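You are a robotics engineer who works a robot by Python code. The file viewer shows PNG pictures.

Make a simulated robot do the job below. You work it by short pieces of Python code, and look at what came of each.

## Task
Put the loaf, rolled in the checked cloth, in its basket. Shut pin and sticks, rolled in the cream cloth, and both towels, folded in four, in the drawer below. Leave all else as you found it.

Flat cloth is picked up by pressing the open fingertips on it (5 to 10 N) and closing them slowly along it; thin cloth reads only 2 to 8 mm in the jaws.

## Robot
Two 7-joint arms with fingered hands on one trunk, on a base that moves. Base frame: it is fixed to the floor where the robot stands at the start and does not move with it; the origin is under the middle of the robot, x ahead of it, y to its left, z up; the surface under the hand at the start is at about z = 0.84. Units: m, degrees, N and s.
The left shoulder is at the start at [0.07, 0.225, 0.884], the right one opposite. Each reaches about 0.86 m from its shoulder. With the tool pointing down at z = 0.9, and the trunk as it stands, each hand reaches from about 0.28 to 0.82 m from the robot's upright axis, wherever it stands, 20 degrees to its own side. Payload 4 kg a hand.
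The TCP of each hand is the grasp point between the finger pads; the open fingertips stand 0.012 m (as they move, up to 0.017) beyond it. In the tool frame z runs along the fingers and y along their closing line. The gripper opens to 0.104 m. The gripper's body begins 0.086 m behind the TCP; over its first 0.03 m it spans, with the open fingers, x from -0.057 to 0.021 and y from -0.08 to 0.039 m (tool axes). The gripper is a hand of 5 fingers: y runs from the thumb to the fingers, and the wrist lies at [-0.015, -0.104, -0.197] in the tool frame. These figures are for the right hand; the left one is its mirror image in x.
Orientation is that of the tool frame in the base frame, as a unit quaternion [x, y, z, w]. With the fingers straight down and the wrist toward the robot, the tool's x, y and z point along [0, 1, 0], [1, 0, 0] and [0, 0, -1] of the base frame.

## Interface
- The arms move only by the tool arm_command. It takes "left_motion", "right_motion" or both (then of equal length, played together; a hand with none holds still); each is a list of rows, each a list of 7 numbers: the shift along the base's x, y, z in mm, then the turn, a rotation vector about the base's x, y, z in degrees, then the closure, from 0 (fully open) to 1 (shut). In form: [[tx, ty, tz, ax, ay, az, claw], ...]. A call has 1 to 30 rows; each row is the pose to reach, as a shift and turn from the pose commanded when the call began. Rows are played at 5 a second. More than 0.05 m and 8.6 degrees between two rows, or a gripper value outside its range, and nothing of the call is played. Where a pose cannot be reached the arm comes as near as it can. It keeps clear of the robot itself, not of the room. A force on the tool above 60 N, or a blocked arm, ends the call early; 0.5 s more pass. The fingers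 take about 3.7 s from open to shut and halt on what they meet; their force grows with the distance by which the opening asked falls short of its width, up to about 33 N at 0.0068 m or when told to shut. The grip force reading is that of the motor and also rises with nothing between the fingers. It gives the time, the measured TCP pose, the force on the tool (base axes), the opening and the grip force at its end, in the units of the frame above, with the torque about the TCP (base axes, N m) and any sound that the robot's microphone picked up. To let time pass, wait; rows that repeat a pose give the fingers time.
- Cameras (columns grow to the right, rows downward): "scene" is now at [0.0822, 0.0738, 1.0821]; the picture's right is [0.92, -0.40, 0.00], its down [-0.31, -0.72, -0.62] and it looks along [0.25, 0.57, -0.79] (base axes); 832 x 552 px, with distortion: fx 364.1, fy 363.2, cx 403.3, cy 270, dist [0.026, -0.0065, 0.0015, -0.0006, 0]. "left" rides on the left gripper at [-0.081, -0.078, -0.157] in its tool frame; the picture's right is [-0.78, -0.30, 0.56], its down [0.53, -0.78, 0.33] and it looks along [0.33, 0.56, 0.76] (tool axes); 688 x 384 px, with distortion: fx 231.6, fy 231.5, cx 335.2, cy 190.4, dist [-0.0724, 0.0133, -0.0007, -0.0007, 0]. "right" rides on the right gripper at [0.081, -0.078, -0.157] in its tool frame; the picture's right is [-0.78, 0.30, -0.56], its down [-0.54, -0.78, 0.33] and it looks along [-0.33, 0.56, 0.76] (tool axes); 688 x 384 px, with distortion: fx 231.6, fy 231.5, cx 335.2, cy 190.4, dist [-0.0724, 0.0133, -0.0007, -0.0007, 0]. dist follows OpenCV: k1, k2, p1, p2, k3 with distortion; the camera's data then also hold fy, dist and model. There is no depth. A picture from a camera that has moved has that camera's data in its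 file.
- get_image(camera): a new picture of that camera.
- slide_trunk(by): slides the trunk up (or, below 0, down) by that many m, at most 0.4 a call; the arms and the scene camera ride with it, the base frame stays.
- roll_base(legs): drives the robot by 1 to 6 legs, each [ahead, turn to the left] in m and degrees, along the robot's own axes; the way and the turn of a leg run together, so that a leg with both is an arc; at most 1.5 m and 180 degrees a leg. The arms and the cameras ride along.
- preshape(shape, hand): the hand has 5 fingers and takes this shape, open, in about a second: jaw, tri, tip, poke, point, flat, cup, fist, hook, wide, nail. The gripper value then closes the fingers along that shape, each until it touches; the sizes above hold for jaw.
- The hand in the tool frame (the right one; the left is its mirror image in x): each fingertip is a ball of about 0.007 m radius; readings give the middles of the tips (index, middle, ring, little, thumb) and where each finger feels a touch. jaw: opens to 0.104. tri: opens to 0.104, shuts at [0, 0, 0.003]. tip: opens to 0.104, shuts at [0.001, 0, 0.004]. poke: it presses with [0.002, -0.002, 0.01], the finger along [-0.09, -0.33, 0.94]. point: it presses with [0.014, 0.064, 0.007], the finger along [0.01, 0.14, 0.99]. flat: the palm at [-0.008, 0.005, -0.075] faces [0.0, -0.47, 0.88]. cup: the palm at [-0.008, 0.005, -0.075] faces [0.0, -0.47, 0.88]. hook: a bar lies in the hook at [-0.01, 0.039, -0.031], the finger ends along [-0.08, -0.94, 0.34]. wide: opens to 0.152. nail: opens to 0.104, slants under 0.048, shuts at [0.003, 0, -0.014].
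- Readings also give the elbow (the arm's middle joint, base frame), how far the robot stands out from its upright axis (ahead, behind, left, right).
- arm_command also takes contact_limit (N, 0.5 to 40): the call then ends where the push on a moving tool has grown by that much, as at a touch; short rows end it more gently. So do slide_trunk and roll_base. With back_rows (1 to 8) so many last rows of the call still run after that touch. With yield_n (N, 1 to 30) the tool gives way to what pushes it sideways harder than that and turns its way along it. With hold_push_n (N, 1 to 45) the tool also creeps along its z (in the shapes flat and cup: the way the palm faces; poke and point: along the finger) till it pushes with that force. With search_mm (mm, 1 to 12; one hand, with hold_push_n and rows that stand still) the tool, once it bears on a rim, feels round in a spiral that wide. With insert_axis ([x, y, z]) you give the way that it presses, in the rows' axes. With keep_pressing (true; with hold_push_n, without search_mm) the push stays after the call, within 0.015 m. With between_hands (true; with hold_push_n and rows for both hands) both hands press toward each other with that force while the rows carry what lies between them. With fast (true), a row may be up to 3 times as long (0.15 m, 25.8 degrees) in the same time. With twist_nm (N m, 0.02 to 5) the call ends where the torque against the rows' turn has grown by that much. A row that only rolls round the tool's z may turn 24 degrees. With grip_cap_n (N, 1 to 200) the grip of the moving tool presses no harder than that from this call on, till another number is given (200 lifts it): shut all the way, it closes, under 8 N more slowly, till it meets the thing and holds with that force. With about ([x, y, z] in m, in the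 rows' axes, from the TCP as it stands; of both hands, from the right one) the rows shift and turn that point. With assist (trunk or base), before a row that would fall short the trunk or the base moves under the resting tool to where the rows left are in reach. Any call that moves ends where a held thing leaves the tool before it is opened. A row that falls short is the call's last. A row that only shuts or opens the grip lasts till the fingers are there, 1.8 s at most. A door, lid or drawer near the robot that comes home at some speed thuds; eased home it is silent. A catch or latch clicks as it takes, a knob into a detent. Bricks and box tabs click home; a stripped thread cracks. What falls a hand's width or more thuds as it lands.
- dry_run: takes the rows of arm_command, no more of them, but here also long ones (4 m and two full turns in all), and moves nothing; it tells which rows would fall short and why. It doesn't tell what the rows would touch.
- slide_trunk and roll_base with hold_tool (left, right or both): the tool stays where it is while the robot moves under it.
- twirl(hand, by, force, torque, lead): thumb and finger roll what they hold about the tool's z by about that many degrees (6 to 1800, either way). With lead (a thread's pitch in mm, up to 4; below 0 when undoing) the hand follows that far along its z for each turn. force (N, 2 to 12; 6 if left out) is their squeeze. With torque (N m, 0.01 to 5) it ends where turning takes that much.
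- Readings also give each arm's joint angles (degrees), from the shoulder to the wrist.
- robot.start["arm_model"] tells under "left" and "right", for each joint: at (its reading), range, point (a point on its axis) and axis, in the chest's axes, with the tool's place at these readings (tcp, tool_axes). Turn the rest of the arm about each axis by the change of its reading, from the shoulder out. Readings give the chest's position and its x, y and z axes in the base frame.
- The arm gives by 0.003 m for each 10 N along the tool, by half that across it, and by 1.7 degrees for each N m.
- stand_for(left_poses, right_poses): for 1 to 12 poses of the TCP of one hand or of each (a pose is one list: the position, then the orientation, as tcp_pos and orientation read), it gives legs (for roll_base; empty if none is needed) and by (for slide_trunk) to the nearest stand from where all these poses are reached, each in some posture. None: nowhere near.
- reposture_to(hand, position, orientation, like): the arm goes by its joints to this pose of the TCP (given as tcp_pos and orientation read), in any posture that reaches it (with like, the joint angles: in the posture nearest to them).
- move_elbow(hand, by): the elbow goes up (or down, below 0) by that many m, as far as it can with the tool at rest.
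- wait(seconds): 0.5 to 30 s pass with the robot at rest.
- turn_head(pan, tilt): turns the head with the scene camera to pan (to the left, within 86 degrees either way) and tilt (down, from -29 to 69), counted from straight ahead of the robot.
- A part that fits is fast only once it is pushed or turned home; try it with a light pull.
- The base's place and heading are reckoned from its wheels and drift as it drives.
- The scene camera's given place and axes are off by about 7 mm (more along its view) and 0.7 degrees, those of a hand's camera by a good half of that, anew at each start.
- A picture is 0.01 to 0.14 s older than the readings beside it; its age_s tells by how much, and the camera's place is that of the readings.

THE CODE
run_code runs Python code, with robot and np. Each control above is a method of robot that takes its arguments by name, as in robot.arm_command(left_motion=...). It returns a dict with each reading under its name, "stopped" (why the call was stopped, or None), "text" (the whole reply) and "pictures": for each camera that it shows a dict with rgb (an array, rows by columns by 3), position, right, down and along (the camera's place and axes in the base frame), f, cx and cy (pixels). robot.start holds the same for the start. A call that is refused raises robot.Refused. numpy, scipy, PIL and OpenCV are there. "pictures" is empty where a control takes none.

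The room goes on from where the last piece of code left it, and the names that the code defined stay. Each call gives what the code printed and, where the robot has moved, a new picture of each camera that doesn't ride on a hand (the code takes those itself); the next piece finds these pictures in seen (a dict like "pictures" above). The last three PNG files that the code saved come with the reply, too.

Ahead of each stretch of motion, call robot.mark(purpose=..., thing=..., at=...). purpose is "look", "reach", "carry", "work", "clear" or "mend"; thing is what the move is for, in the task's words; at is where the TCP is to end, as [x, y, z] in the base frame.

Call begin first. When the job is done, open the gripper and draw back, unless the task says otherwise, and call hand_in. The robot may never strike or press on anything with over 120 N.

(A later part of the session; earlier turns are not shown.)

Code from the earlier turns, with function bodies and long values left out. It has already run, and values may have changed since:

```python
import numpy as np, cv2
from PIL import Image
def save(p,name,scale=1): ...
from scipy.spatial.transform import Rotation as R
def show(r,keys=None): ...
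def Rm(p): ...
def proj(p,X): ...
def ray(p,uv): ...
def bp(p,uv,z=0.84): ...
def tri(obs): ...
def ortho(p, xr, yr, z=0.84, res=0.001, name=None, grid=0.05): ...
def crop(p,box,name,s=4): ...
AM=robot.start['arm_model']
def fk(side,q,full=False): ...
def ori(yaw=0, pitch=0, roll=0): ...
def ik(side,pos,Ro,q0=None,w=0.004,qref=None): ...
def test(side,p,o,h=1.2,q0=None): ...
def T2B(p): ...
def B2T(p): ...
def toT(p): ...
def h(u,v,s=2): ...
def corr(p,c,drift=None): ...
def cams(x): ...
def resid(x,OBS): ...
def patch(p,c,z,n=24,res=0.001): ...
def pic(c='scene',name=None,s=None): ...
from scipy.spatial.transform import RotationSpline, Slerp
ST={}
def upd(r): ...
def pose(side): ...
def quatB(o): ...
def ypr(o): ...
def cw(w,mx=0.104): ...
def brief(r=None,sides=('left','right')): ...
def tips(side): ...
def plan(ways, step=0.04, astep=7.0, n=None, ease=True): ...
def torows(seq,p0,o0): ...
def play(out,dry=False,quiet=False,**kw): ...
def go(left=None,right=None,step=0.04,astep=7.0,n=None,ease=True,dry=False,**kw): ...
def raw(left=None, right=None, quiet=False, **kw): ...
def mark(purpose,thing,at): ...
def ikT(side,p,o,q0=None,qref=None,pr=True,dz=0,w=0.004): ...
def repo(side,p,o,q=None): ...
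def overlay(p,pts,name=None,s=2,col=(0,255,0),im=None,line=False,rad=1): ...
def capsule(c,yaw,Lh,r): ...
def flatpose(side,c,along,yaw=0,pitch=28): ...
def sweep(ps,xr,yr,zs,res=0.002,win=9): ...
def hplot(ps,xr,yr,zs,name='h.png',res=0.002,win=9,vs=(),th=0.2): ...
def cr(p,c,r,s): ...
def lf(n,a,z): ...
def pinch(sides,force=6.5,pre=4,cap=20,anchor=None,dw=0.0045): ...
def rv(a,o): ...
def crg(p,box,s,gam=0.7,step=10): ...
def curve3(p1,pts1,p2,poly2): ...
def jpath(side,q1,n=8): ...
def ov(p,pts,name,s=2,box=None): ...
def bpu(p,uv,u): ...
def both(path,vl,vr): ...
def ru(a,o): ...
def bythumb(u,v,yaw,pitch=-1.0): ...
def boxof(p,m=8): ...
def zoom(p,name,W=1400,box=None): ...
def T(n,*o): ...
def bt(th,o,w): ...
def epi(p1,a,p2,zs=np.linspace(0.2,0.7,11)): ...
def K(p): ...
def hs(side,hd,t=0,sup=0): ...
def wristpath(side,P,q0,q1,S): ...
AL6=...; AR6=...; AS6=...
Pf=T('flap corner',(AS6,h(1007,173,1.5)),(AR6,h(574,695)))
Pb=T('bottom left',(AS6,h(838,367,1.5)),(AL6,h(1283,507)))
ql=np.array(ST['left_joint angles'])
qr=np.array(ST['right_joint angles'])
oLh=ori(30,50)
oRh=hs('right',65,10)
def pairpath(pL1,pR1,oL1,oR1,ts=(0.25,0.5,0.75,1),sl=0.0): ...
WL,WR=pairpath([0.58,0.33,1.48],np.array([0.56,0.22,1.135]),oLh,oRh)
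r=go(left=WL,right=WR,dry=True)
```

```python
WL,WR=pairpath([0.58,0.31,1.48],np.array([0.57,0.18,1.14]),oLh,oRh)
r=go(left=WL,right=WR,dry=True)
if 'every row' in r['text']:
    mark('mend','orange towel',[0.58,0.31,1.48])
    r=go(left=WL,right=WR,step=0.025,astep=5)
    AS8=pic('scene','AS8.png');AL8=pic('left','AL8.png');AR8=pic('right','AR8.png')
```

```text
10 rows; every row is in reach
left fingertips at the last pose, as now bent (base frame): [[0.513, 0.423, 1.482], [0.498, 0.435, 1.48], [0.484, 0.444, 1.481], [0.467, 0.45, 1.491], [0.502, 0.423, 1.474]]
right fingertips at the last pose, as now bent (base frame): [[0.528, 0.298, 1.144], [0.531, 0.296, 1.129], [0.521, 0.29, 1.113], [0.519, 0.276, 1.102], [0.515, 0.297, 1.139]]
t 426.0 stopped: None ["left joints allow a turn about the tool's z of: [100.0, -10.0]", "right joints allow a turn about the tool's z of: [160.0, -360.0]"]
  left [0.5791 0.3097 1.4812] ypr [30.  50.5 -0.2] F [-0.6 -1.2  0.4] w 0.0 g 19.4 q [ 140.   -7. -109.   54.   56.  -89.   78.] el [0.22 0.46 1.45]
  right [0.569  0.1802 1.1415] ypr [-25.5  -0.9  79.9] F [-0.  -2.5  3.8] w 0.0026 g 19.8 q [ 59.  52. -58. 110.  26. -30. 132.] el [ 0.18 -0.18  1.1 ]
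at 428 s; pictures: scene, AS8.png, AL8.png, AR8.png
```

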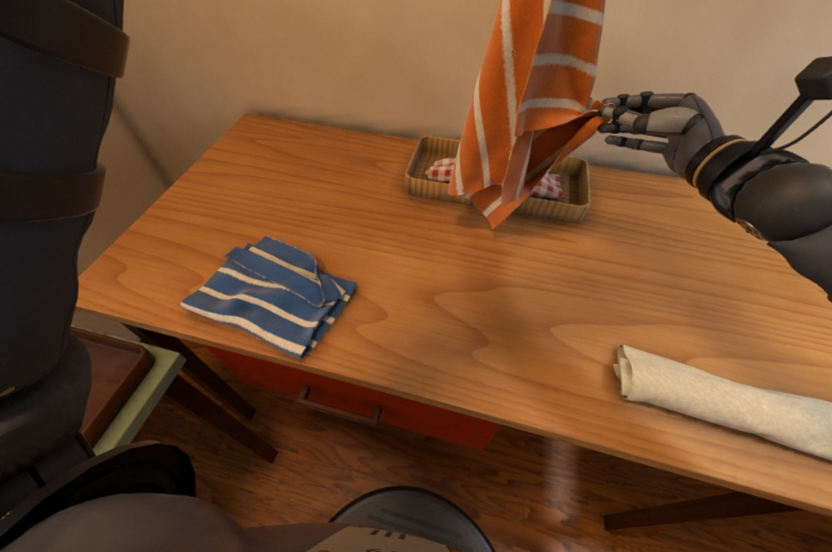

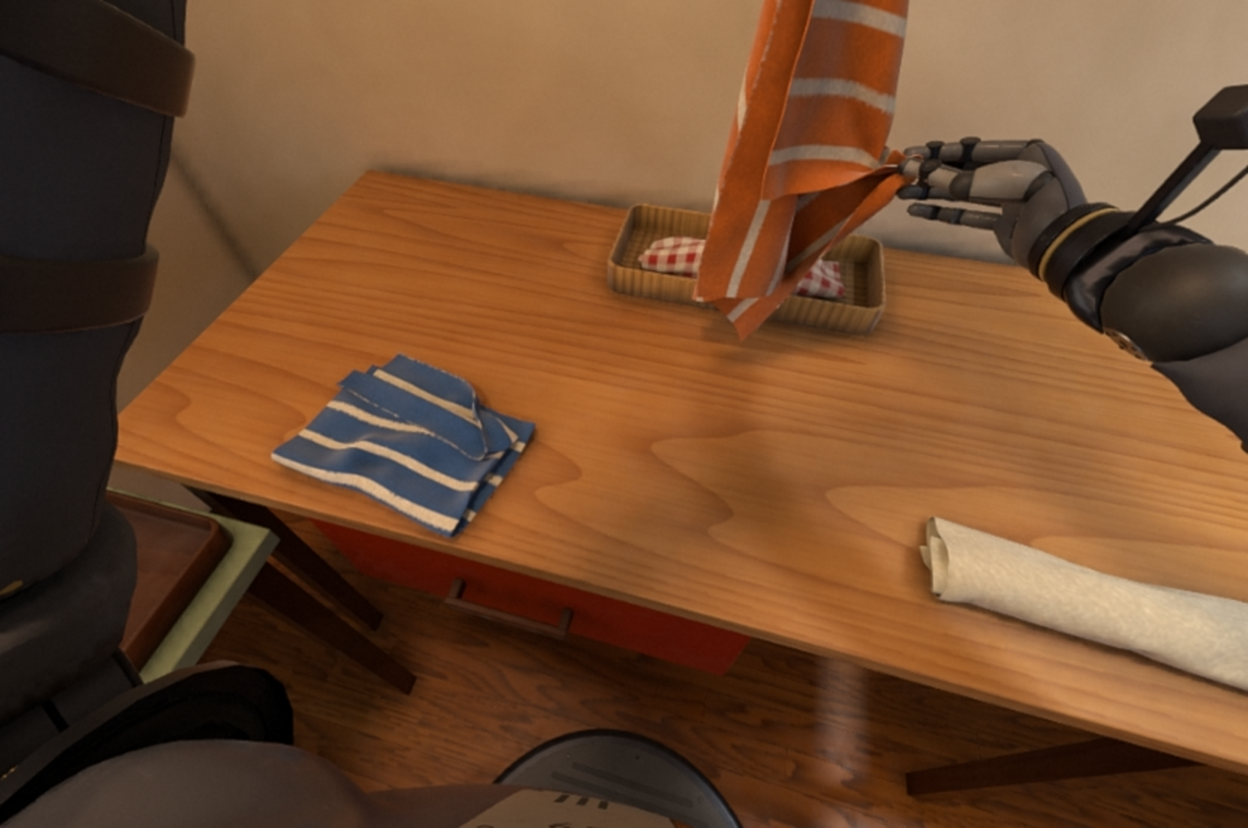

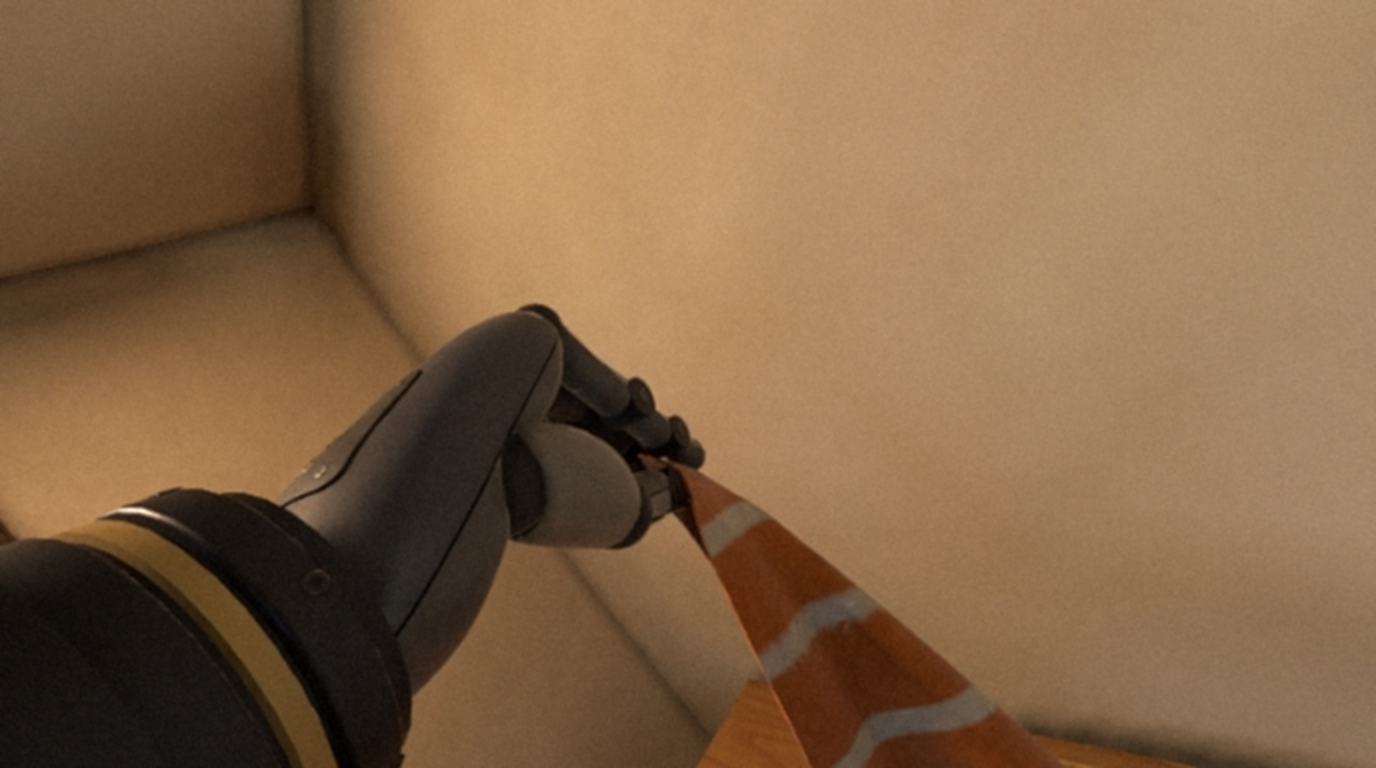

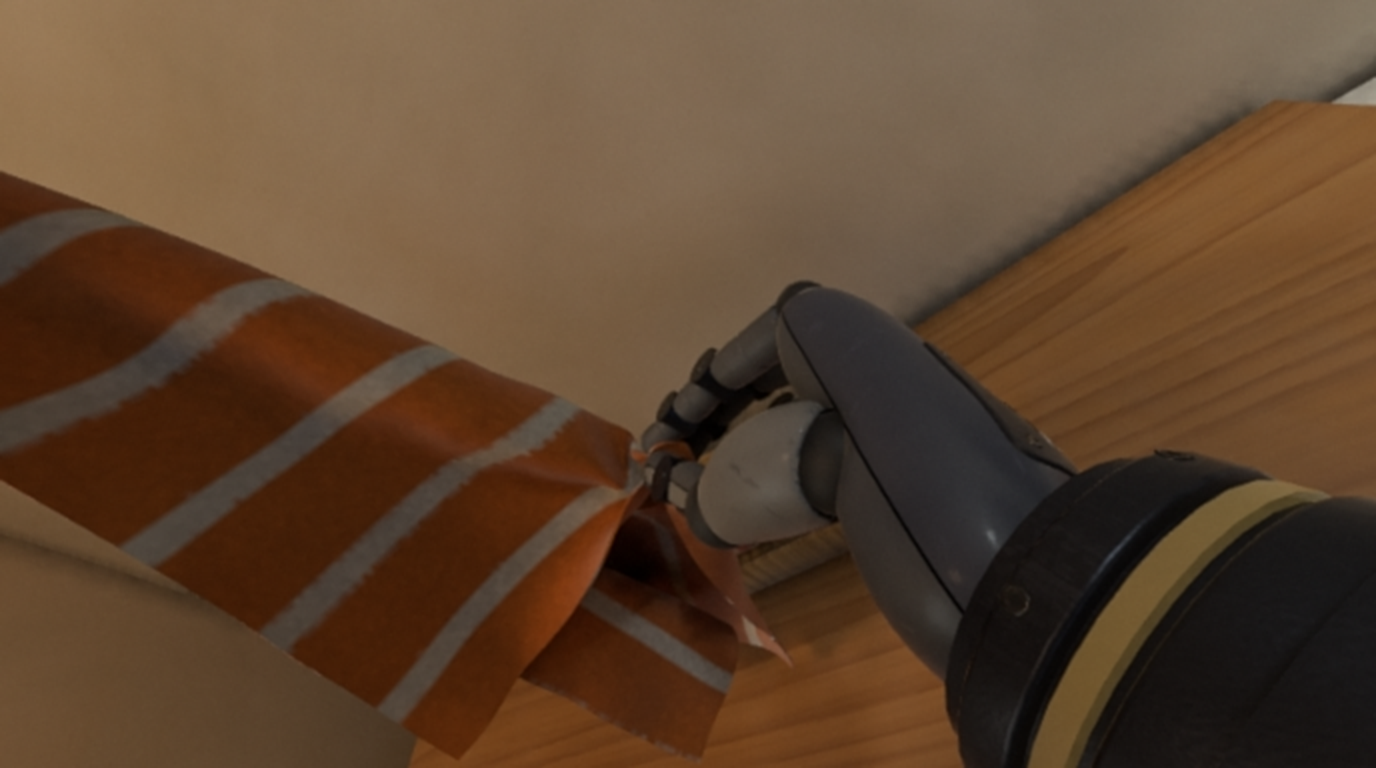

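```python
F=T('F',(AS8,h(762,198,1.5)),(AR8,h(459,759)))
Pb=T('Pb',(AS8,h(696,298,1.5)),(AR8,h(700,762)))
S_=T('S',(AS8,h(742,341,1.5)),(AR8,h(792,666)))
pR,oR=pose('right')
W=[(pR+[0,0.01,0],oR,cw(0.025)),(pR+[-0.04,-0.02,0],hs('right',62,10),cw(0.046)),(np.array([0.46,0.15,1.145]),hs('right',58,10),cw(0.046))]
r=go(right=W,dry=True)
if 'every row' in r['text']:
    mark('mend','orange towel',W[-1][0])
    r=go(right=W)
    r=upd(robot.wait(seconds=1.5))
    AS9=pic('scene','AS9.png');AR9=pic('right','AR9.png')
```

```text
F [0.4892 0.3036 1.1356] [0.0027 0.0027]
Pb [0.5259 0.3344 0.9663] [0.0209 0.0209]
S [0.5833 0.2808 0.8789] [0.0006 0.0006]
9 rows; every row is in reach
right fingertips at the last pose, as now bent (base frame): [[0.428, 0.245, 1.148], [0.43, 0.242, 1.133], [0.42, 0.237, 1.117], [0.416, 0.224, 1.105], [0.415, 0.245, 1.142]]
t 431.7 stopped: None ["right joints allow a turn about the tool's z of: [80.0, -360.0]"]
  right [0.4599 0.1504 1.1441] ypr [-31.4   0.9  80. ] F [ 0.2 -1.7  3. ] w 0.0454 g 0.0 q [ 43.  66. -46. 136.  11. -46. 148.] el [ 0.11 -0.22  1.1 ]
at 434 s; pictures: scene, AS9.png, AR9.png
```

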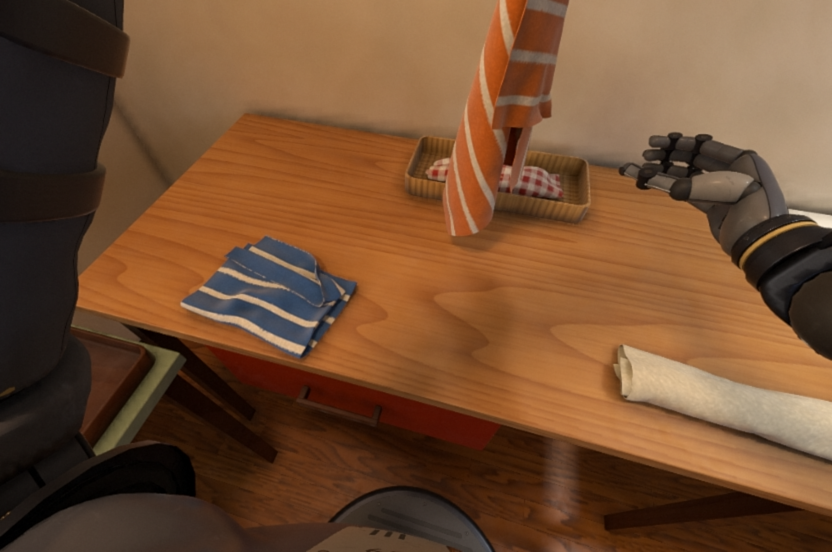

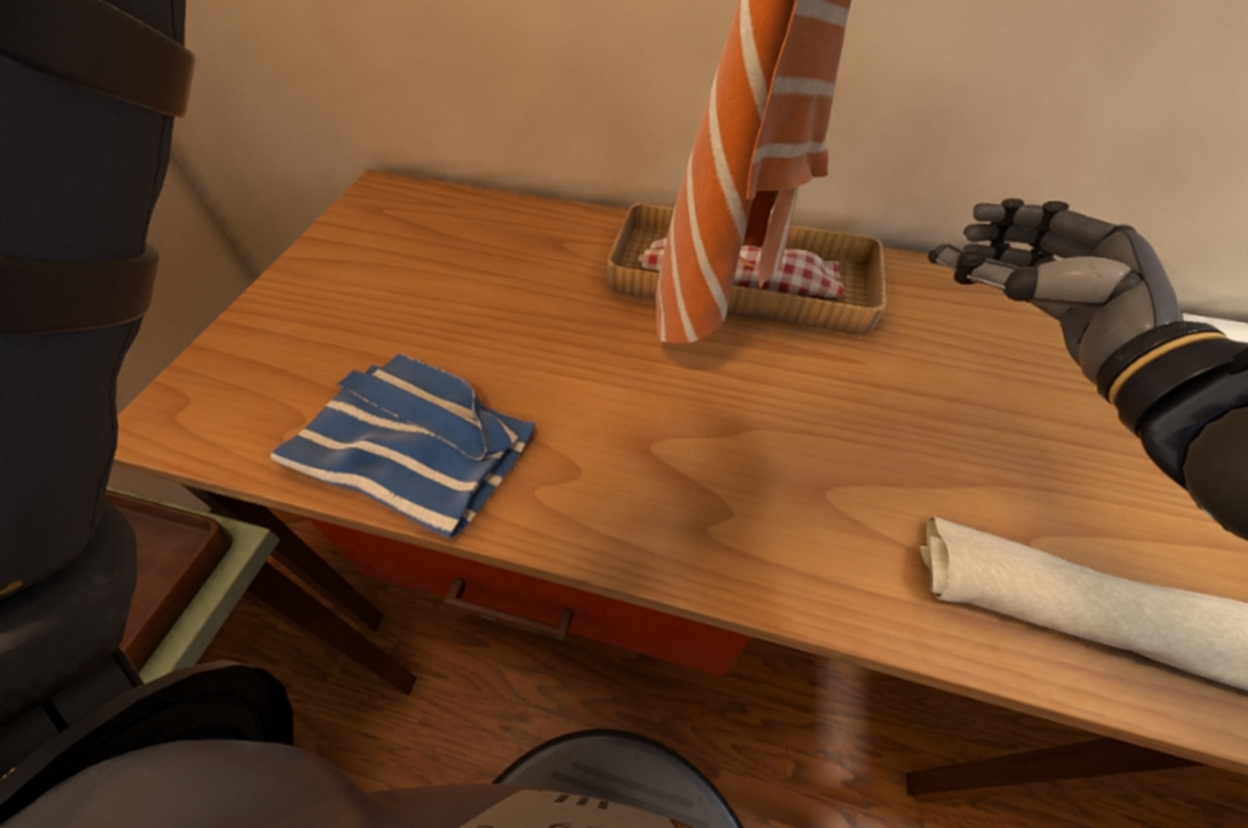

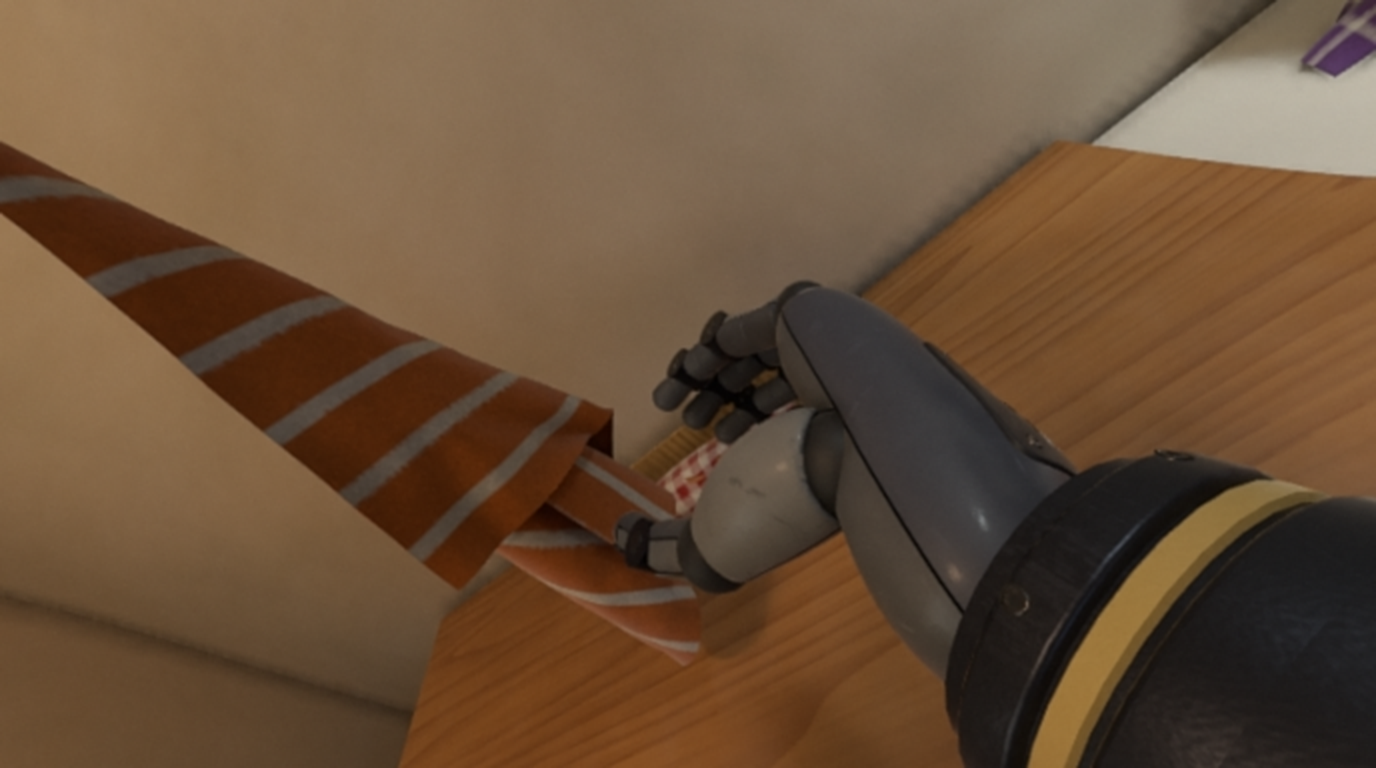

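```python
AS10=pic('scene');AR10=pic('right')
Image.fromarray(crg(AS10,(430,0,600,250),4)).save('a.png')
Image.fromarray(crg(AR10,(100,140,360,340),5)).save('b.png')
F=T('F',(AS9,h(747,198,1.5)),(AR9,h(459,589)))
```

```text
F [0.4893 0.3165 1.1385] [0.0018 0.0018]
at 437 s; pictures: a.png, b.png
```

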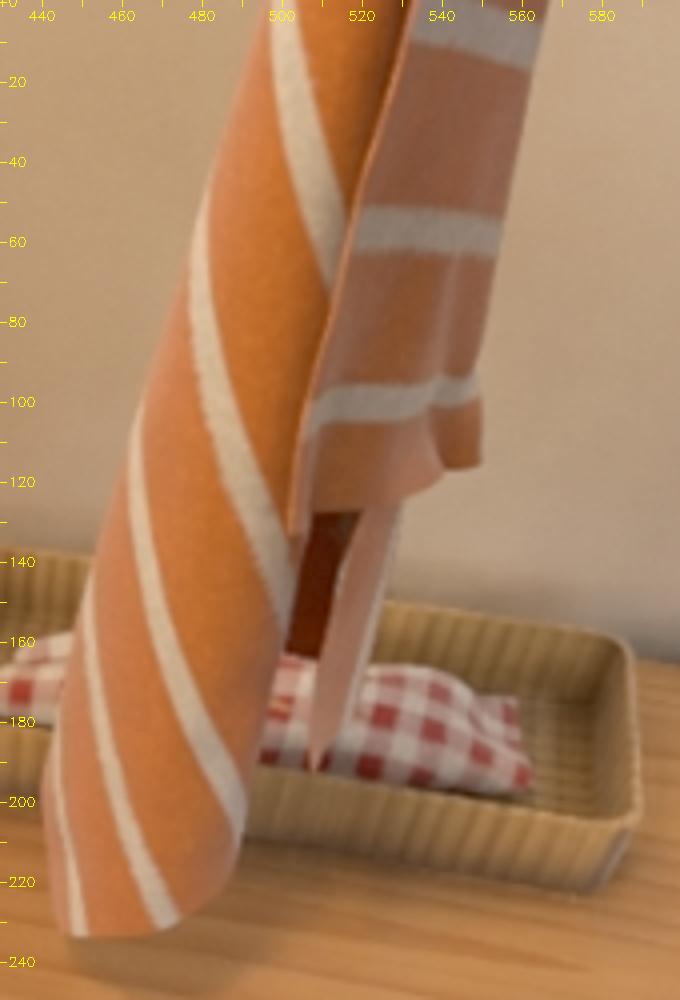

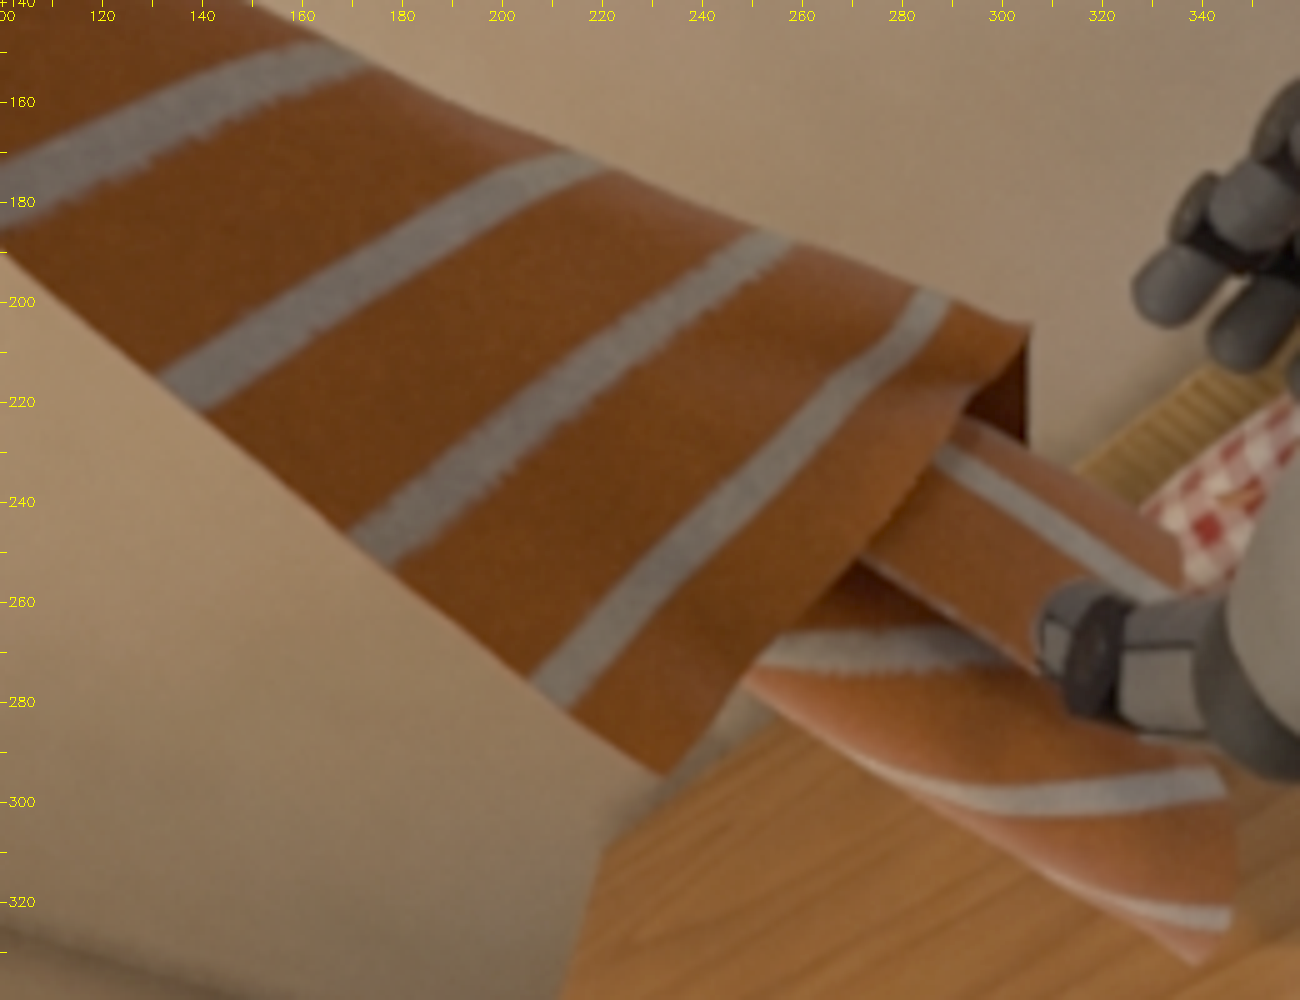

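```python
F=T('F',(AS10,(502,133)),(AR10,(232.5,295)))
E1=T('s1',(AS10,(506,102)),(AR10,(209,278.5)))
E2=T('s2',(AS10,(518,57)),(AR10,(174,250)))
E3=T('s3',(AS10,(532,5)),(AR10,(136,218)))
c3=T('kink',(AS10,(550,116)),(AR10,(305.5,205)))
print(AS10['position'])
# bottom edge of the flap
sc=[(502,133),(505,130),(508,128),(520,127),(530,124),(540,118)]
rc=np.array([(232.5,295),(240,285),(250,273),(260,262),(270,251),(280,240),(288,228),(293,219),(300,212)])
rr=np.array([np.interp(np.linspace(0,len(rc)-1,200),np.arange(len(rc)),rc[:,k]) for k in (0,1)]).T
for s_ in sc:
    e=[tri([(AS10,s_),(AR10,x)]) for x in rr];i=int(np.argmin([x[1][0] for x in e]));print(s_,np.round(e[i][0],3),np.round(rr[i]),round(e[i][1][0],4))
```

```text
F [0.487  0.3112 1.1378] [0.0007 0.0007]
s1 [0.4972 0.3147 1.1704] [0.0008 0.0008]
s2 [0.5085 0.3125 1.2174] [0.0004 0.0004]
s3 [0.5193 0.3098 1.2646] [0.0021 0.0021]
kink [0.6425 0.2398 1.0852] [0.0016 0.0016]
[0.0524 0.3236 1.3979]
(502, 133) [0.487 0.311 1.138] [232. 295.] 0.0007
(505, 130) [0.498 0.308 1.135] [239. 287.] 0.0
(508, 128) [0.514 0.304 1.129] [247. 277.] 0.0
(520, 127) [0.525 0.289 1.126] [258. 264.] 0.0
(530, 124) [0.565 0.274 1.109] [278. 242.] 0.0
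(540, 118) [0.6   0.259 1.101] [291. 223.] 0.0001
at 437 s; pictures: none, as the robot has not moved
```

```python
ql=np.array(ST['left_joint angles']);qr=np.array(ST['right_joint angles'])
for hd in (45,35,25,15,0):
    q=ikT('right',np.array([0.512,0.305,1.152]),hs('right',hd,5),qr,qref=qr)
    r=go(right=[(np.array([0.46,0.30,1.152]),hs('right',hd,5)),(np.array([0.512,0.305,1.152]),hs('right',hd,5))],dry=True)
for y,p,P_ in ((50,50,[0.58,0.31,1.48]),(60,50,[0.58,0.33,1.48]),(60,60,[0.6,0.33,1.48])):
    r=go(left=[(np.array(P_),ori(y,p))],dry=True)
```

```text
right [0.512 0.305 1.152] [ 52.  22. -60. 122. -15. -79. 148.] err 0.000 0.0 elbow [ 0.25 -0.04  1.02]
7 rows; every row is in reach
right fingertips at the last pose, as now bent (base frame): [[0.465, 0.393, 1.157], [0.464, 0.391, 1.14], [0.461, 0.387, 1.124], [0.456, 0.374, 1.111], [0.413, 0.425, 1.151]]
right [0.512 0.305 1.152] [ 53.  16. -63. 119. -23. -91. 148.] err 0.000 0.0 elbow [0.26 0.   1.01]
7 rows; every row is in reach
right fingertips at the last pose, as now bent (base frame): [[0.462, 0.388, 1.157], [0.461, 0.387, 1.14], [0.457, 0.383, 1.124], [0.451, 0.371, 1.111], [0.416, 0.429, 1.151]]
right [0.512 0.305 1.152] [  54.    9.  -65.  114.  -30. -102.  149.] err 0.000 0.0 elbow [0.27 0.04 1.02]
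8 rows; every row is in reach
right fingertips at the last pose, as now bent (base frame): [[0.459, 0.384, 1.157], [0.457, 0.383, 1.14], [0.453, 0.38, 1.124], [0.444, 0.369, 1.111], [0.421, 0.432, 1.151]]
right [0.512 0.305 1.152] [  56.    3.  -68.  108.  -36. -111.  150.] err 0.000 0.0 elbow [0.28 0.07 1.03]
10 rows; every row is in reach
right fingertips at the last pose, as now bent (base frame): [[0.455, 0.38, 1.157], [0.453, 0.38, 1.14], [0.448, 0.377, 1.124], [0.438, 0.369, 1.111], [0.426, 0.434, 1.151]]
right [0.512 0.305 1.152] [  48.  -10.  -59.   95.  -57. -113.  143.] err 0.000 0.1 elbow [0.24 0.15 1.  ]
13 rows; every row is in reach
right fingertips at the last pose, as now bent (base frame): [[0.448, 0.377, 1.157], [0.446, 0.376, 1.14], [0.441, 0.375, 1.124], [0.429, 0.37, 1.111], [0.434, 0.436, 1.151]]
5 rows; left hand would fall short: row 3, 4, 5 (row 3: the arm would meet the robot's body; short by 0.0 m and 5.0 degrees; the last pose is in reach with the trunk moved by 0.2 m; with assist the robot looks for a place from which the rows are in reach)
left fingertips at the last pose, as now bent (base frame): [[0.512, 0.427, 1.481], [0.495, 0.435, 1.479], [0.478, 0.437, 1.48], [0.461, 0.437, 1.49], [0.501, 0.423, 1.474]]
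6 rows; left hand would fall short: row 3, 4, 5, 6 (row 3: the arm would meet the robot's body; short by 0.004 m and 6.0 degrees; no clear posture reaches the last pose from here; it does with the tool turned by [16.0, -20.0, -16.0] degrees about the base axes; with assist the robot looks for a place from which the rows are in reach)
left fingertips at the last pose, as now bent (base frame): [[0.507, 0.448, 1.481], [0.489, 0.453, 1.479], [0.472, 0.452, 1.48], [0.455, 0.449, 1.49], [0.497, 0.442, 1.474]]
7 rows; left hand would fall short: row 4, 5, 6, 7 (row 4: the arm would meet the robot's body; short by 0.007 m and 8.0 degrees; no clear posture reaches the last pose from here; it does with the tool turned by [17.0, -17.0, -18.0] degrees about the base axes; with assist the robot looks for a place from which the rows are in reach)
left fingertips at the last pose, as now bent (base frame): [[0.527, 0.452, 1.482], [0.509, 0.457, 1.48], [0.492, 0.456, 1.48], [0.474, 0.451, 1.489], [0.517, 0.448, 1.473]]
at 440 s; pictures: scene
```

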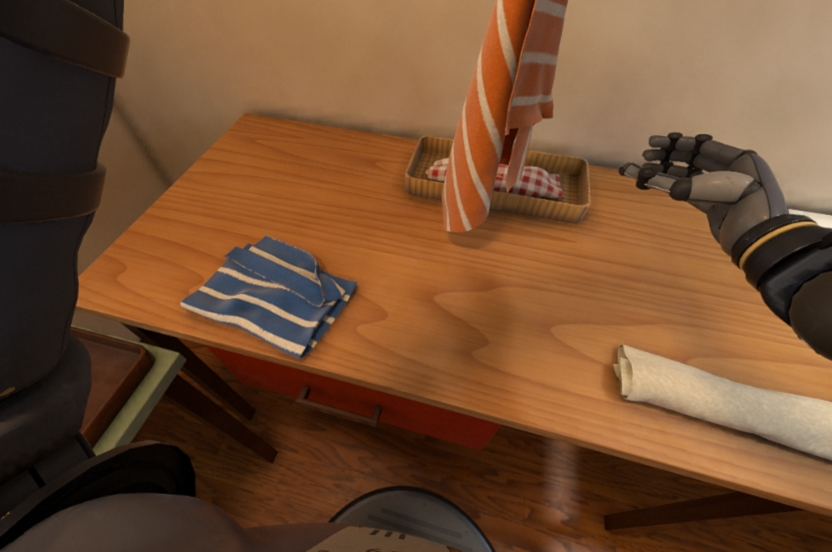

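```python
oG=hs('right',25,8)
W=[(np.array([0.435,0.23,1.155]),hs('right',42,9),cw(0.052)),(np.array([0.452,0.292,1.16]),oG,cw(0.055))]
r=go(right=W,dry=True)
if 'every row' in r['text']:
    mark('reach','orange towel',[0.51,0.30,1.152])
    r=go(right=W)
    AS11=pic('scene');AR11=pic('right')
    Image.fromarray(crg(AS11,(440,30,620,210),5)).save('a.png')
    Image.fromarray(crg(AR11,(180,120,420,320),5)).save('b.png')
```

```text
7 rows; every row is in reach
right fingertips at the last pose, as now bent (base frame): [[0.403, 0.359, 1.165], [0.401, 0.357, 1.148], [0.396, 0.354, 1.132], [0.387, 0.343, 1.12], [0.365, 0.407, 1.159]]
t 443.8 stopped: None ["right joints allow a turn about the tool's z of: [30.0, -230.0]"]
  right [0.4519 0.2922 1.1597] ypr [-64.2   0.9  81.9] F [ 0.4 -2.9  2.1] w 0.0538 g 0.0 q [  49.    7.  -63.  126.  -35. -111.  138.] el [0.25 0.05 0.99]
at 444 s; pictures: scene, a.png, b.png
```

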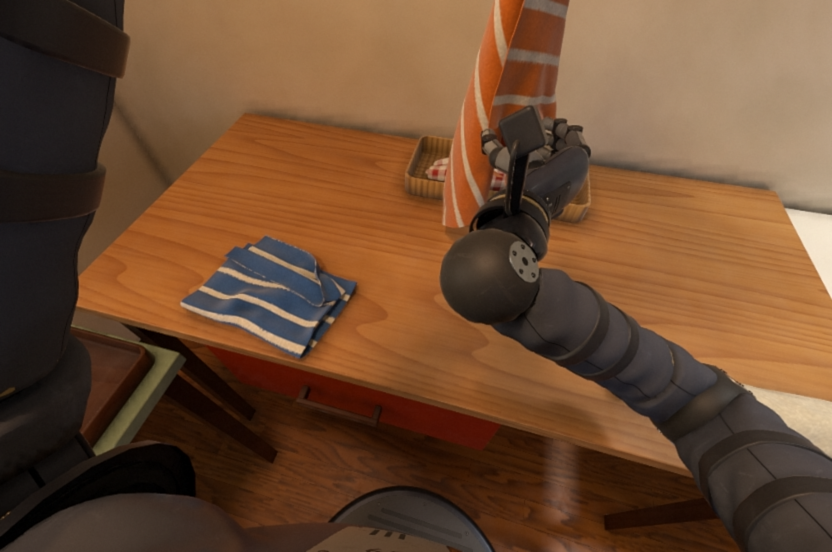

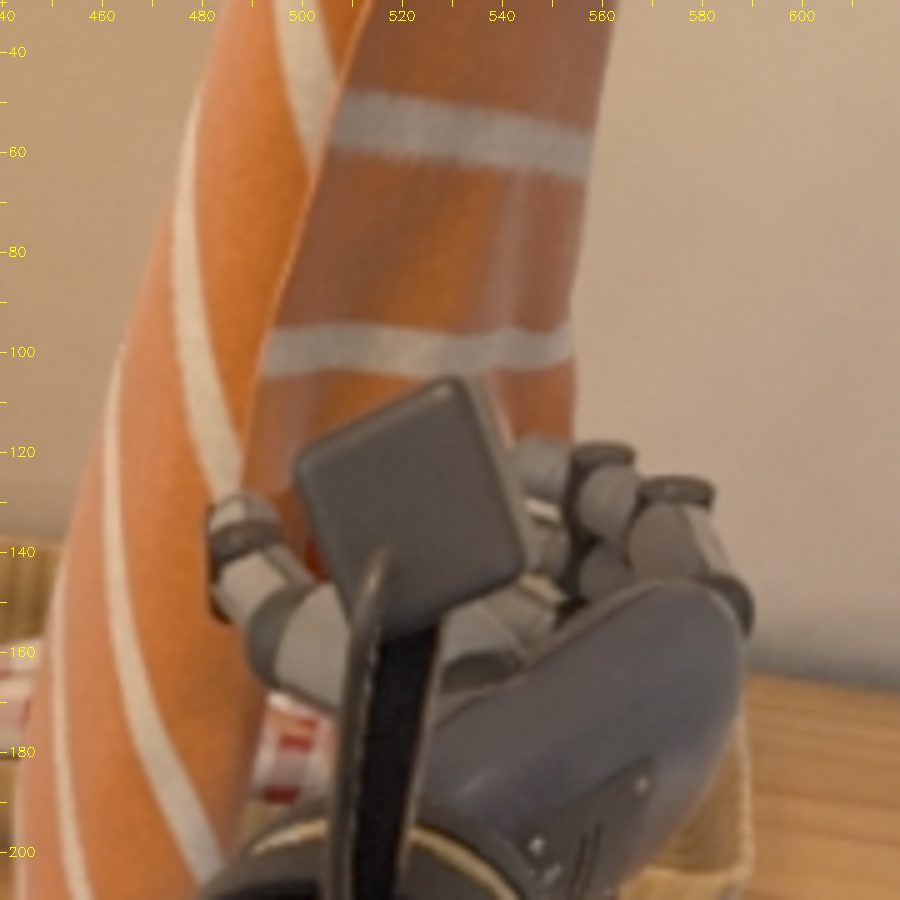

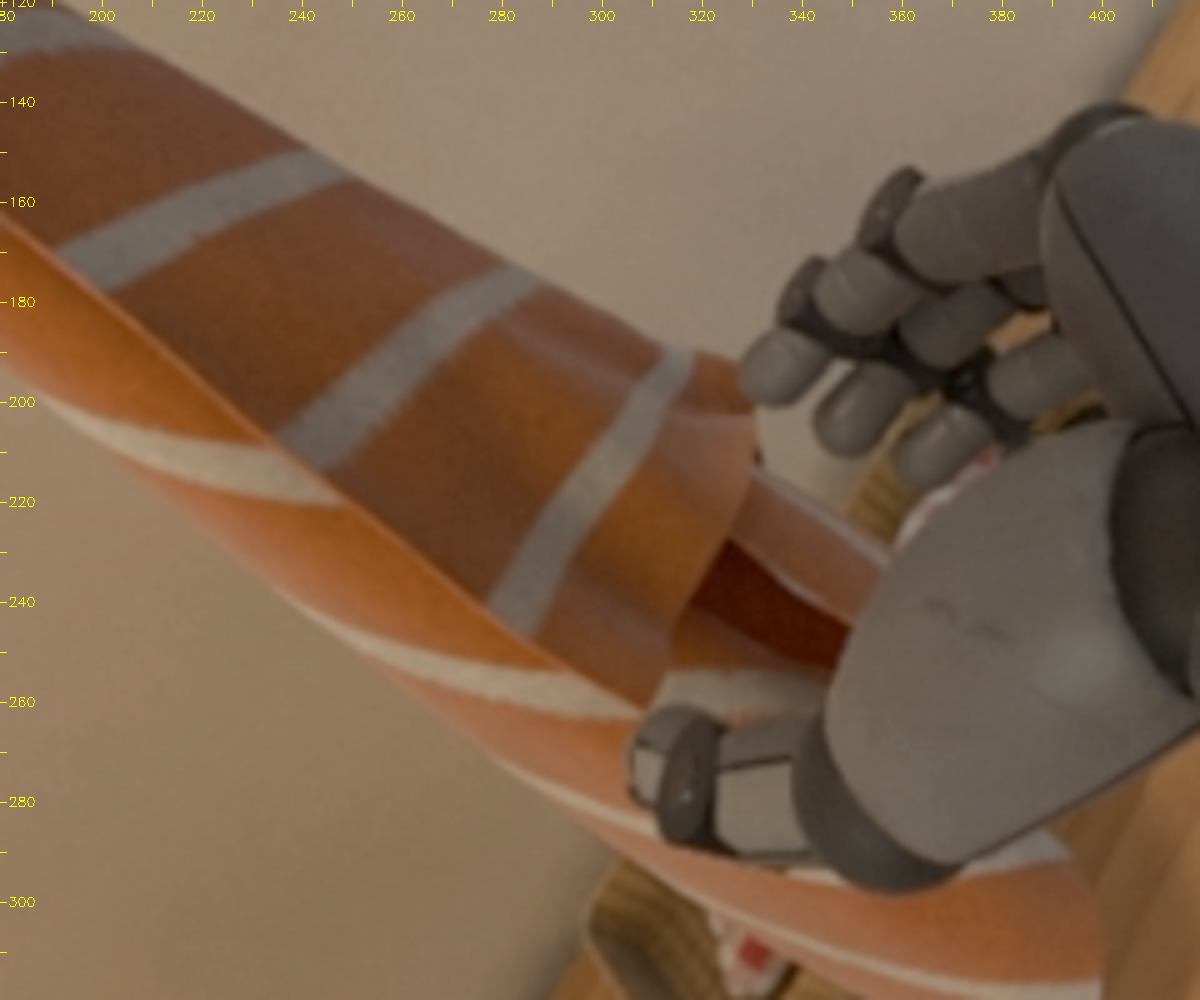

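```python
F=T('F',(AS11,(485,134)),(AR11,(310,262)))
E1=T('s1',(AS11,(492.5,100)),(AR11,(281,244)))
E2=T('s2',(AS11,(506,53)),(AR11,(239,211)))
AS12=pic('scene');AR12=pic('right')
Image.fromarray(crg(AS12,(440,30,620,210),5)).save('a.png')
Image.fromarray(crg(AR12,(180,120,420,320),5)).save('b.png')
```

```text
F [0.5319 0.3322 1.1087] [0.0036 0.0036]
s1 [0.5182 0.3302 1.1615] [0.0013 0.0013]
s2 [0.5154 0.3246 1.2173] [0.0017 0.0017]
at 445 s; pictures: a.png, b.png
```

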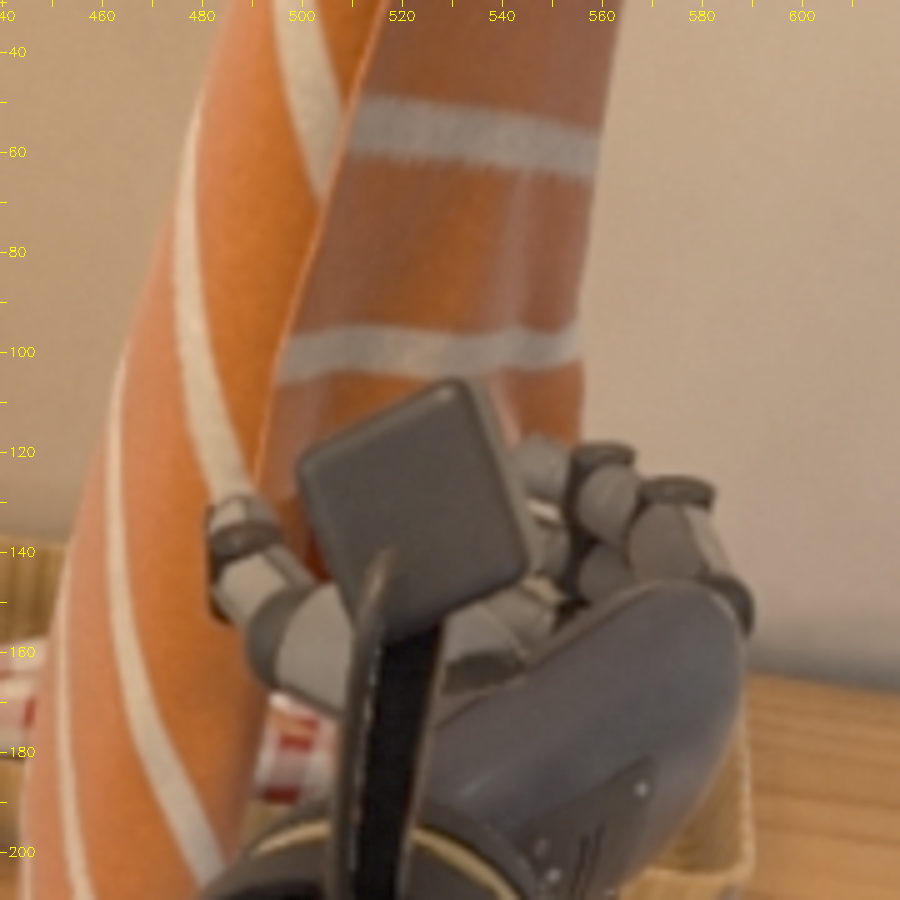

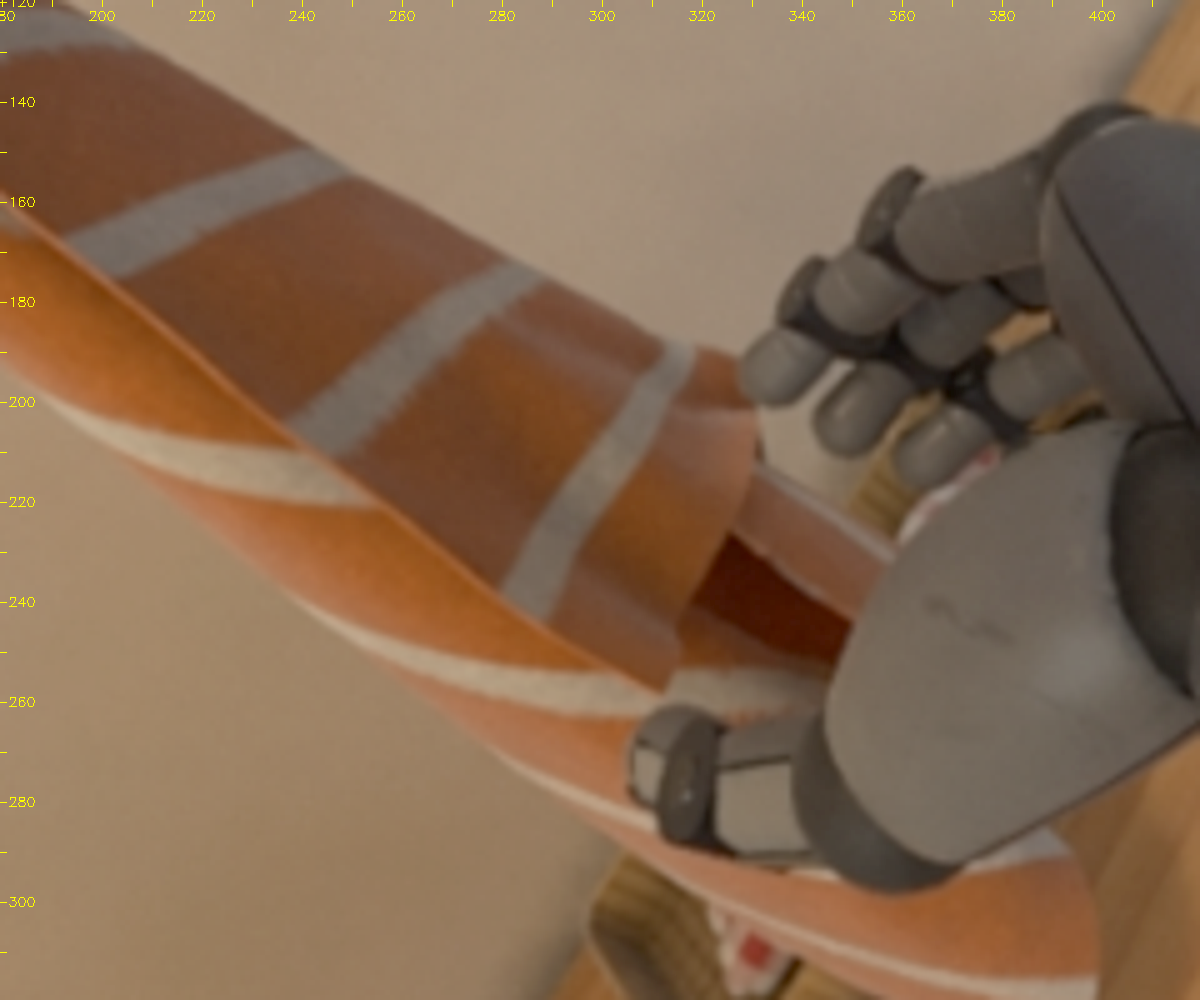

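```python
print(bp(AR12,(312,258),1.138),bp(AR11,(310,262),1.138))
F=bp(AR12,(312,258),1.138)[0]
G=np.array([0.517,0.314,1.151])
W=[(np.array([0.475,0.312,1.155]),oG,cw(0.058)),(G,oG,cw(0.052))]
r=go(right=W,step=0.02)
AS13=pic('scene');AR13=pic('right')
Image.fromarray(crg(AS13,(440,30,620,210),5)).save('a.png')
Image.fromarray(crg(AR13,(220,140,420,320),6)).save('b.png')
```

```text
[[0.4913 0.3229 1.138 ]] [[0.4906 0.3269 1.138 ]]
t 446.3 stopped: None ["right joints allow a turn about the tool's z of: [50.0, -240.0]"]
  right [0.5171 0.3141 1.1511] ypr [-63.9   1.   82. ] F [ 0.6 -2.1  2.9] w 0.0518 g 0.0 q [  51.    5.  -60.  112.  -32. -100.  142.] el [0.26 0.06 1.  ]
at 446 s; pictures: scene, a.png, b.png
```

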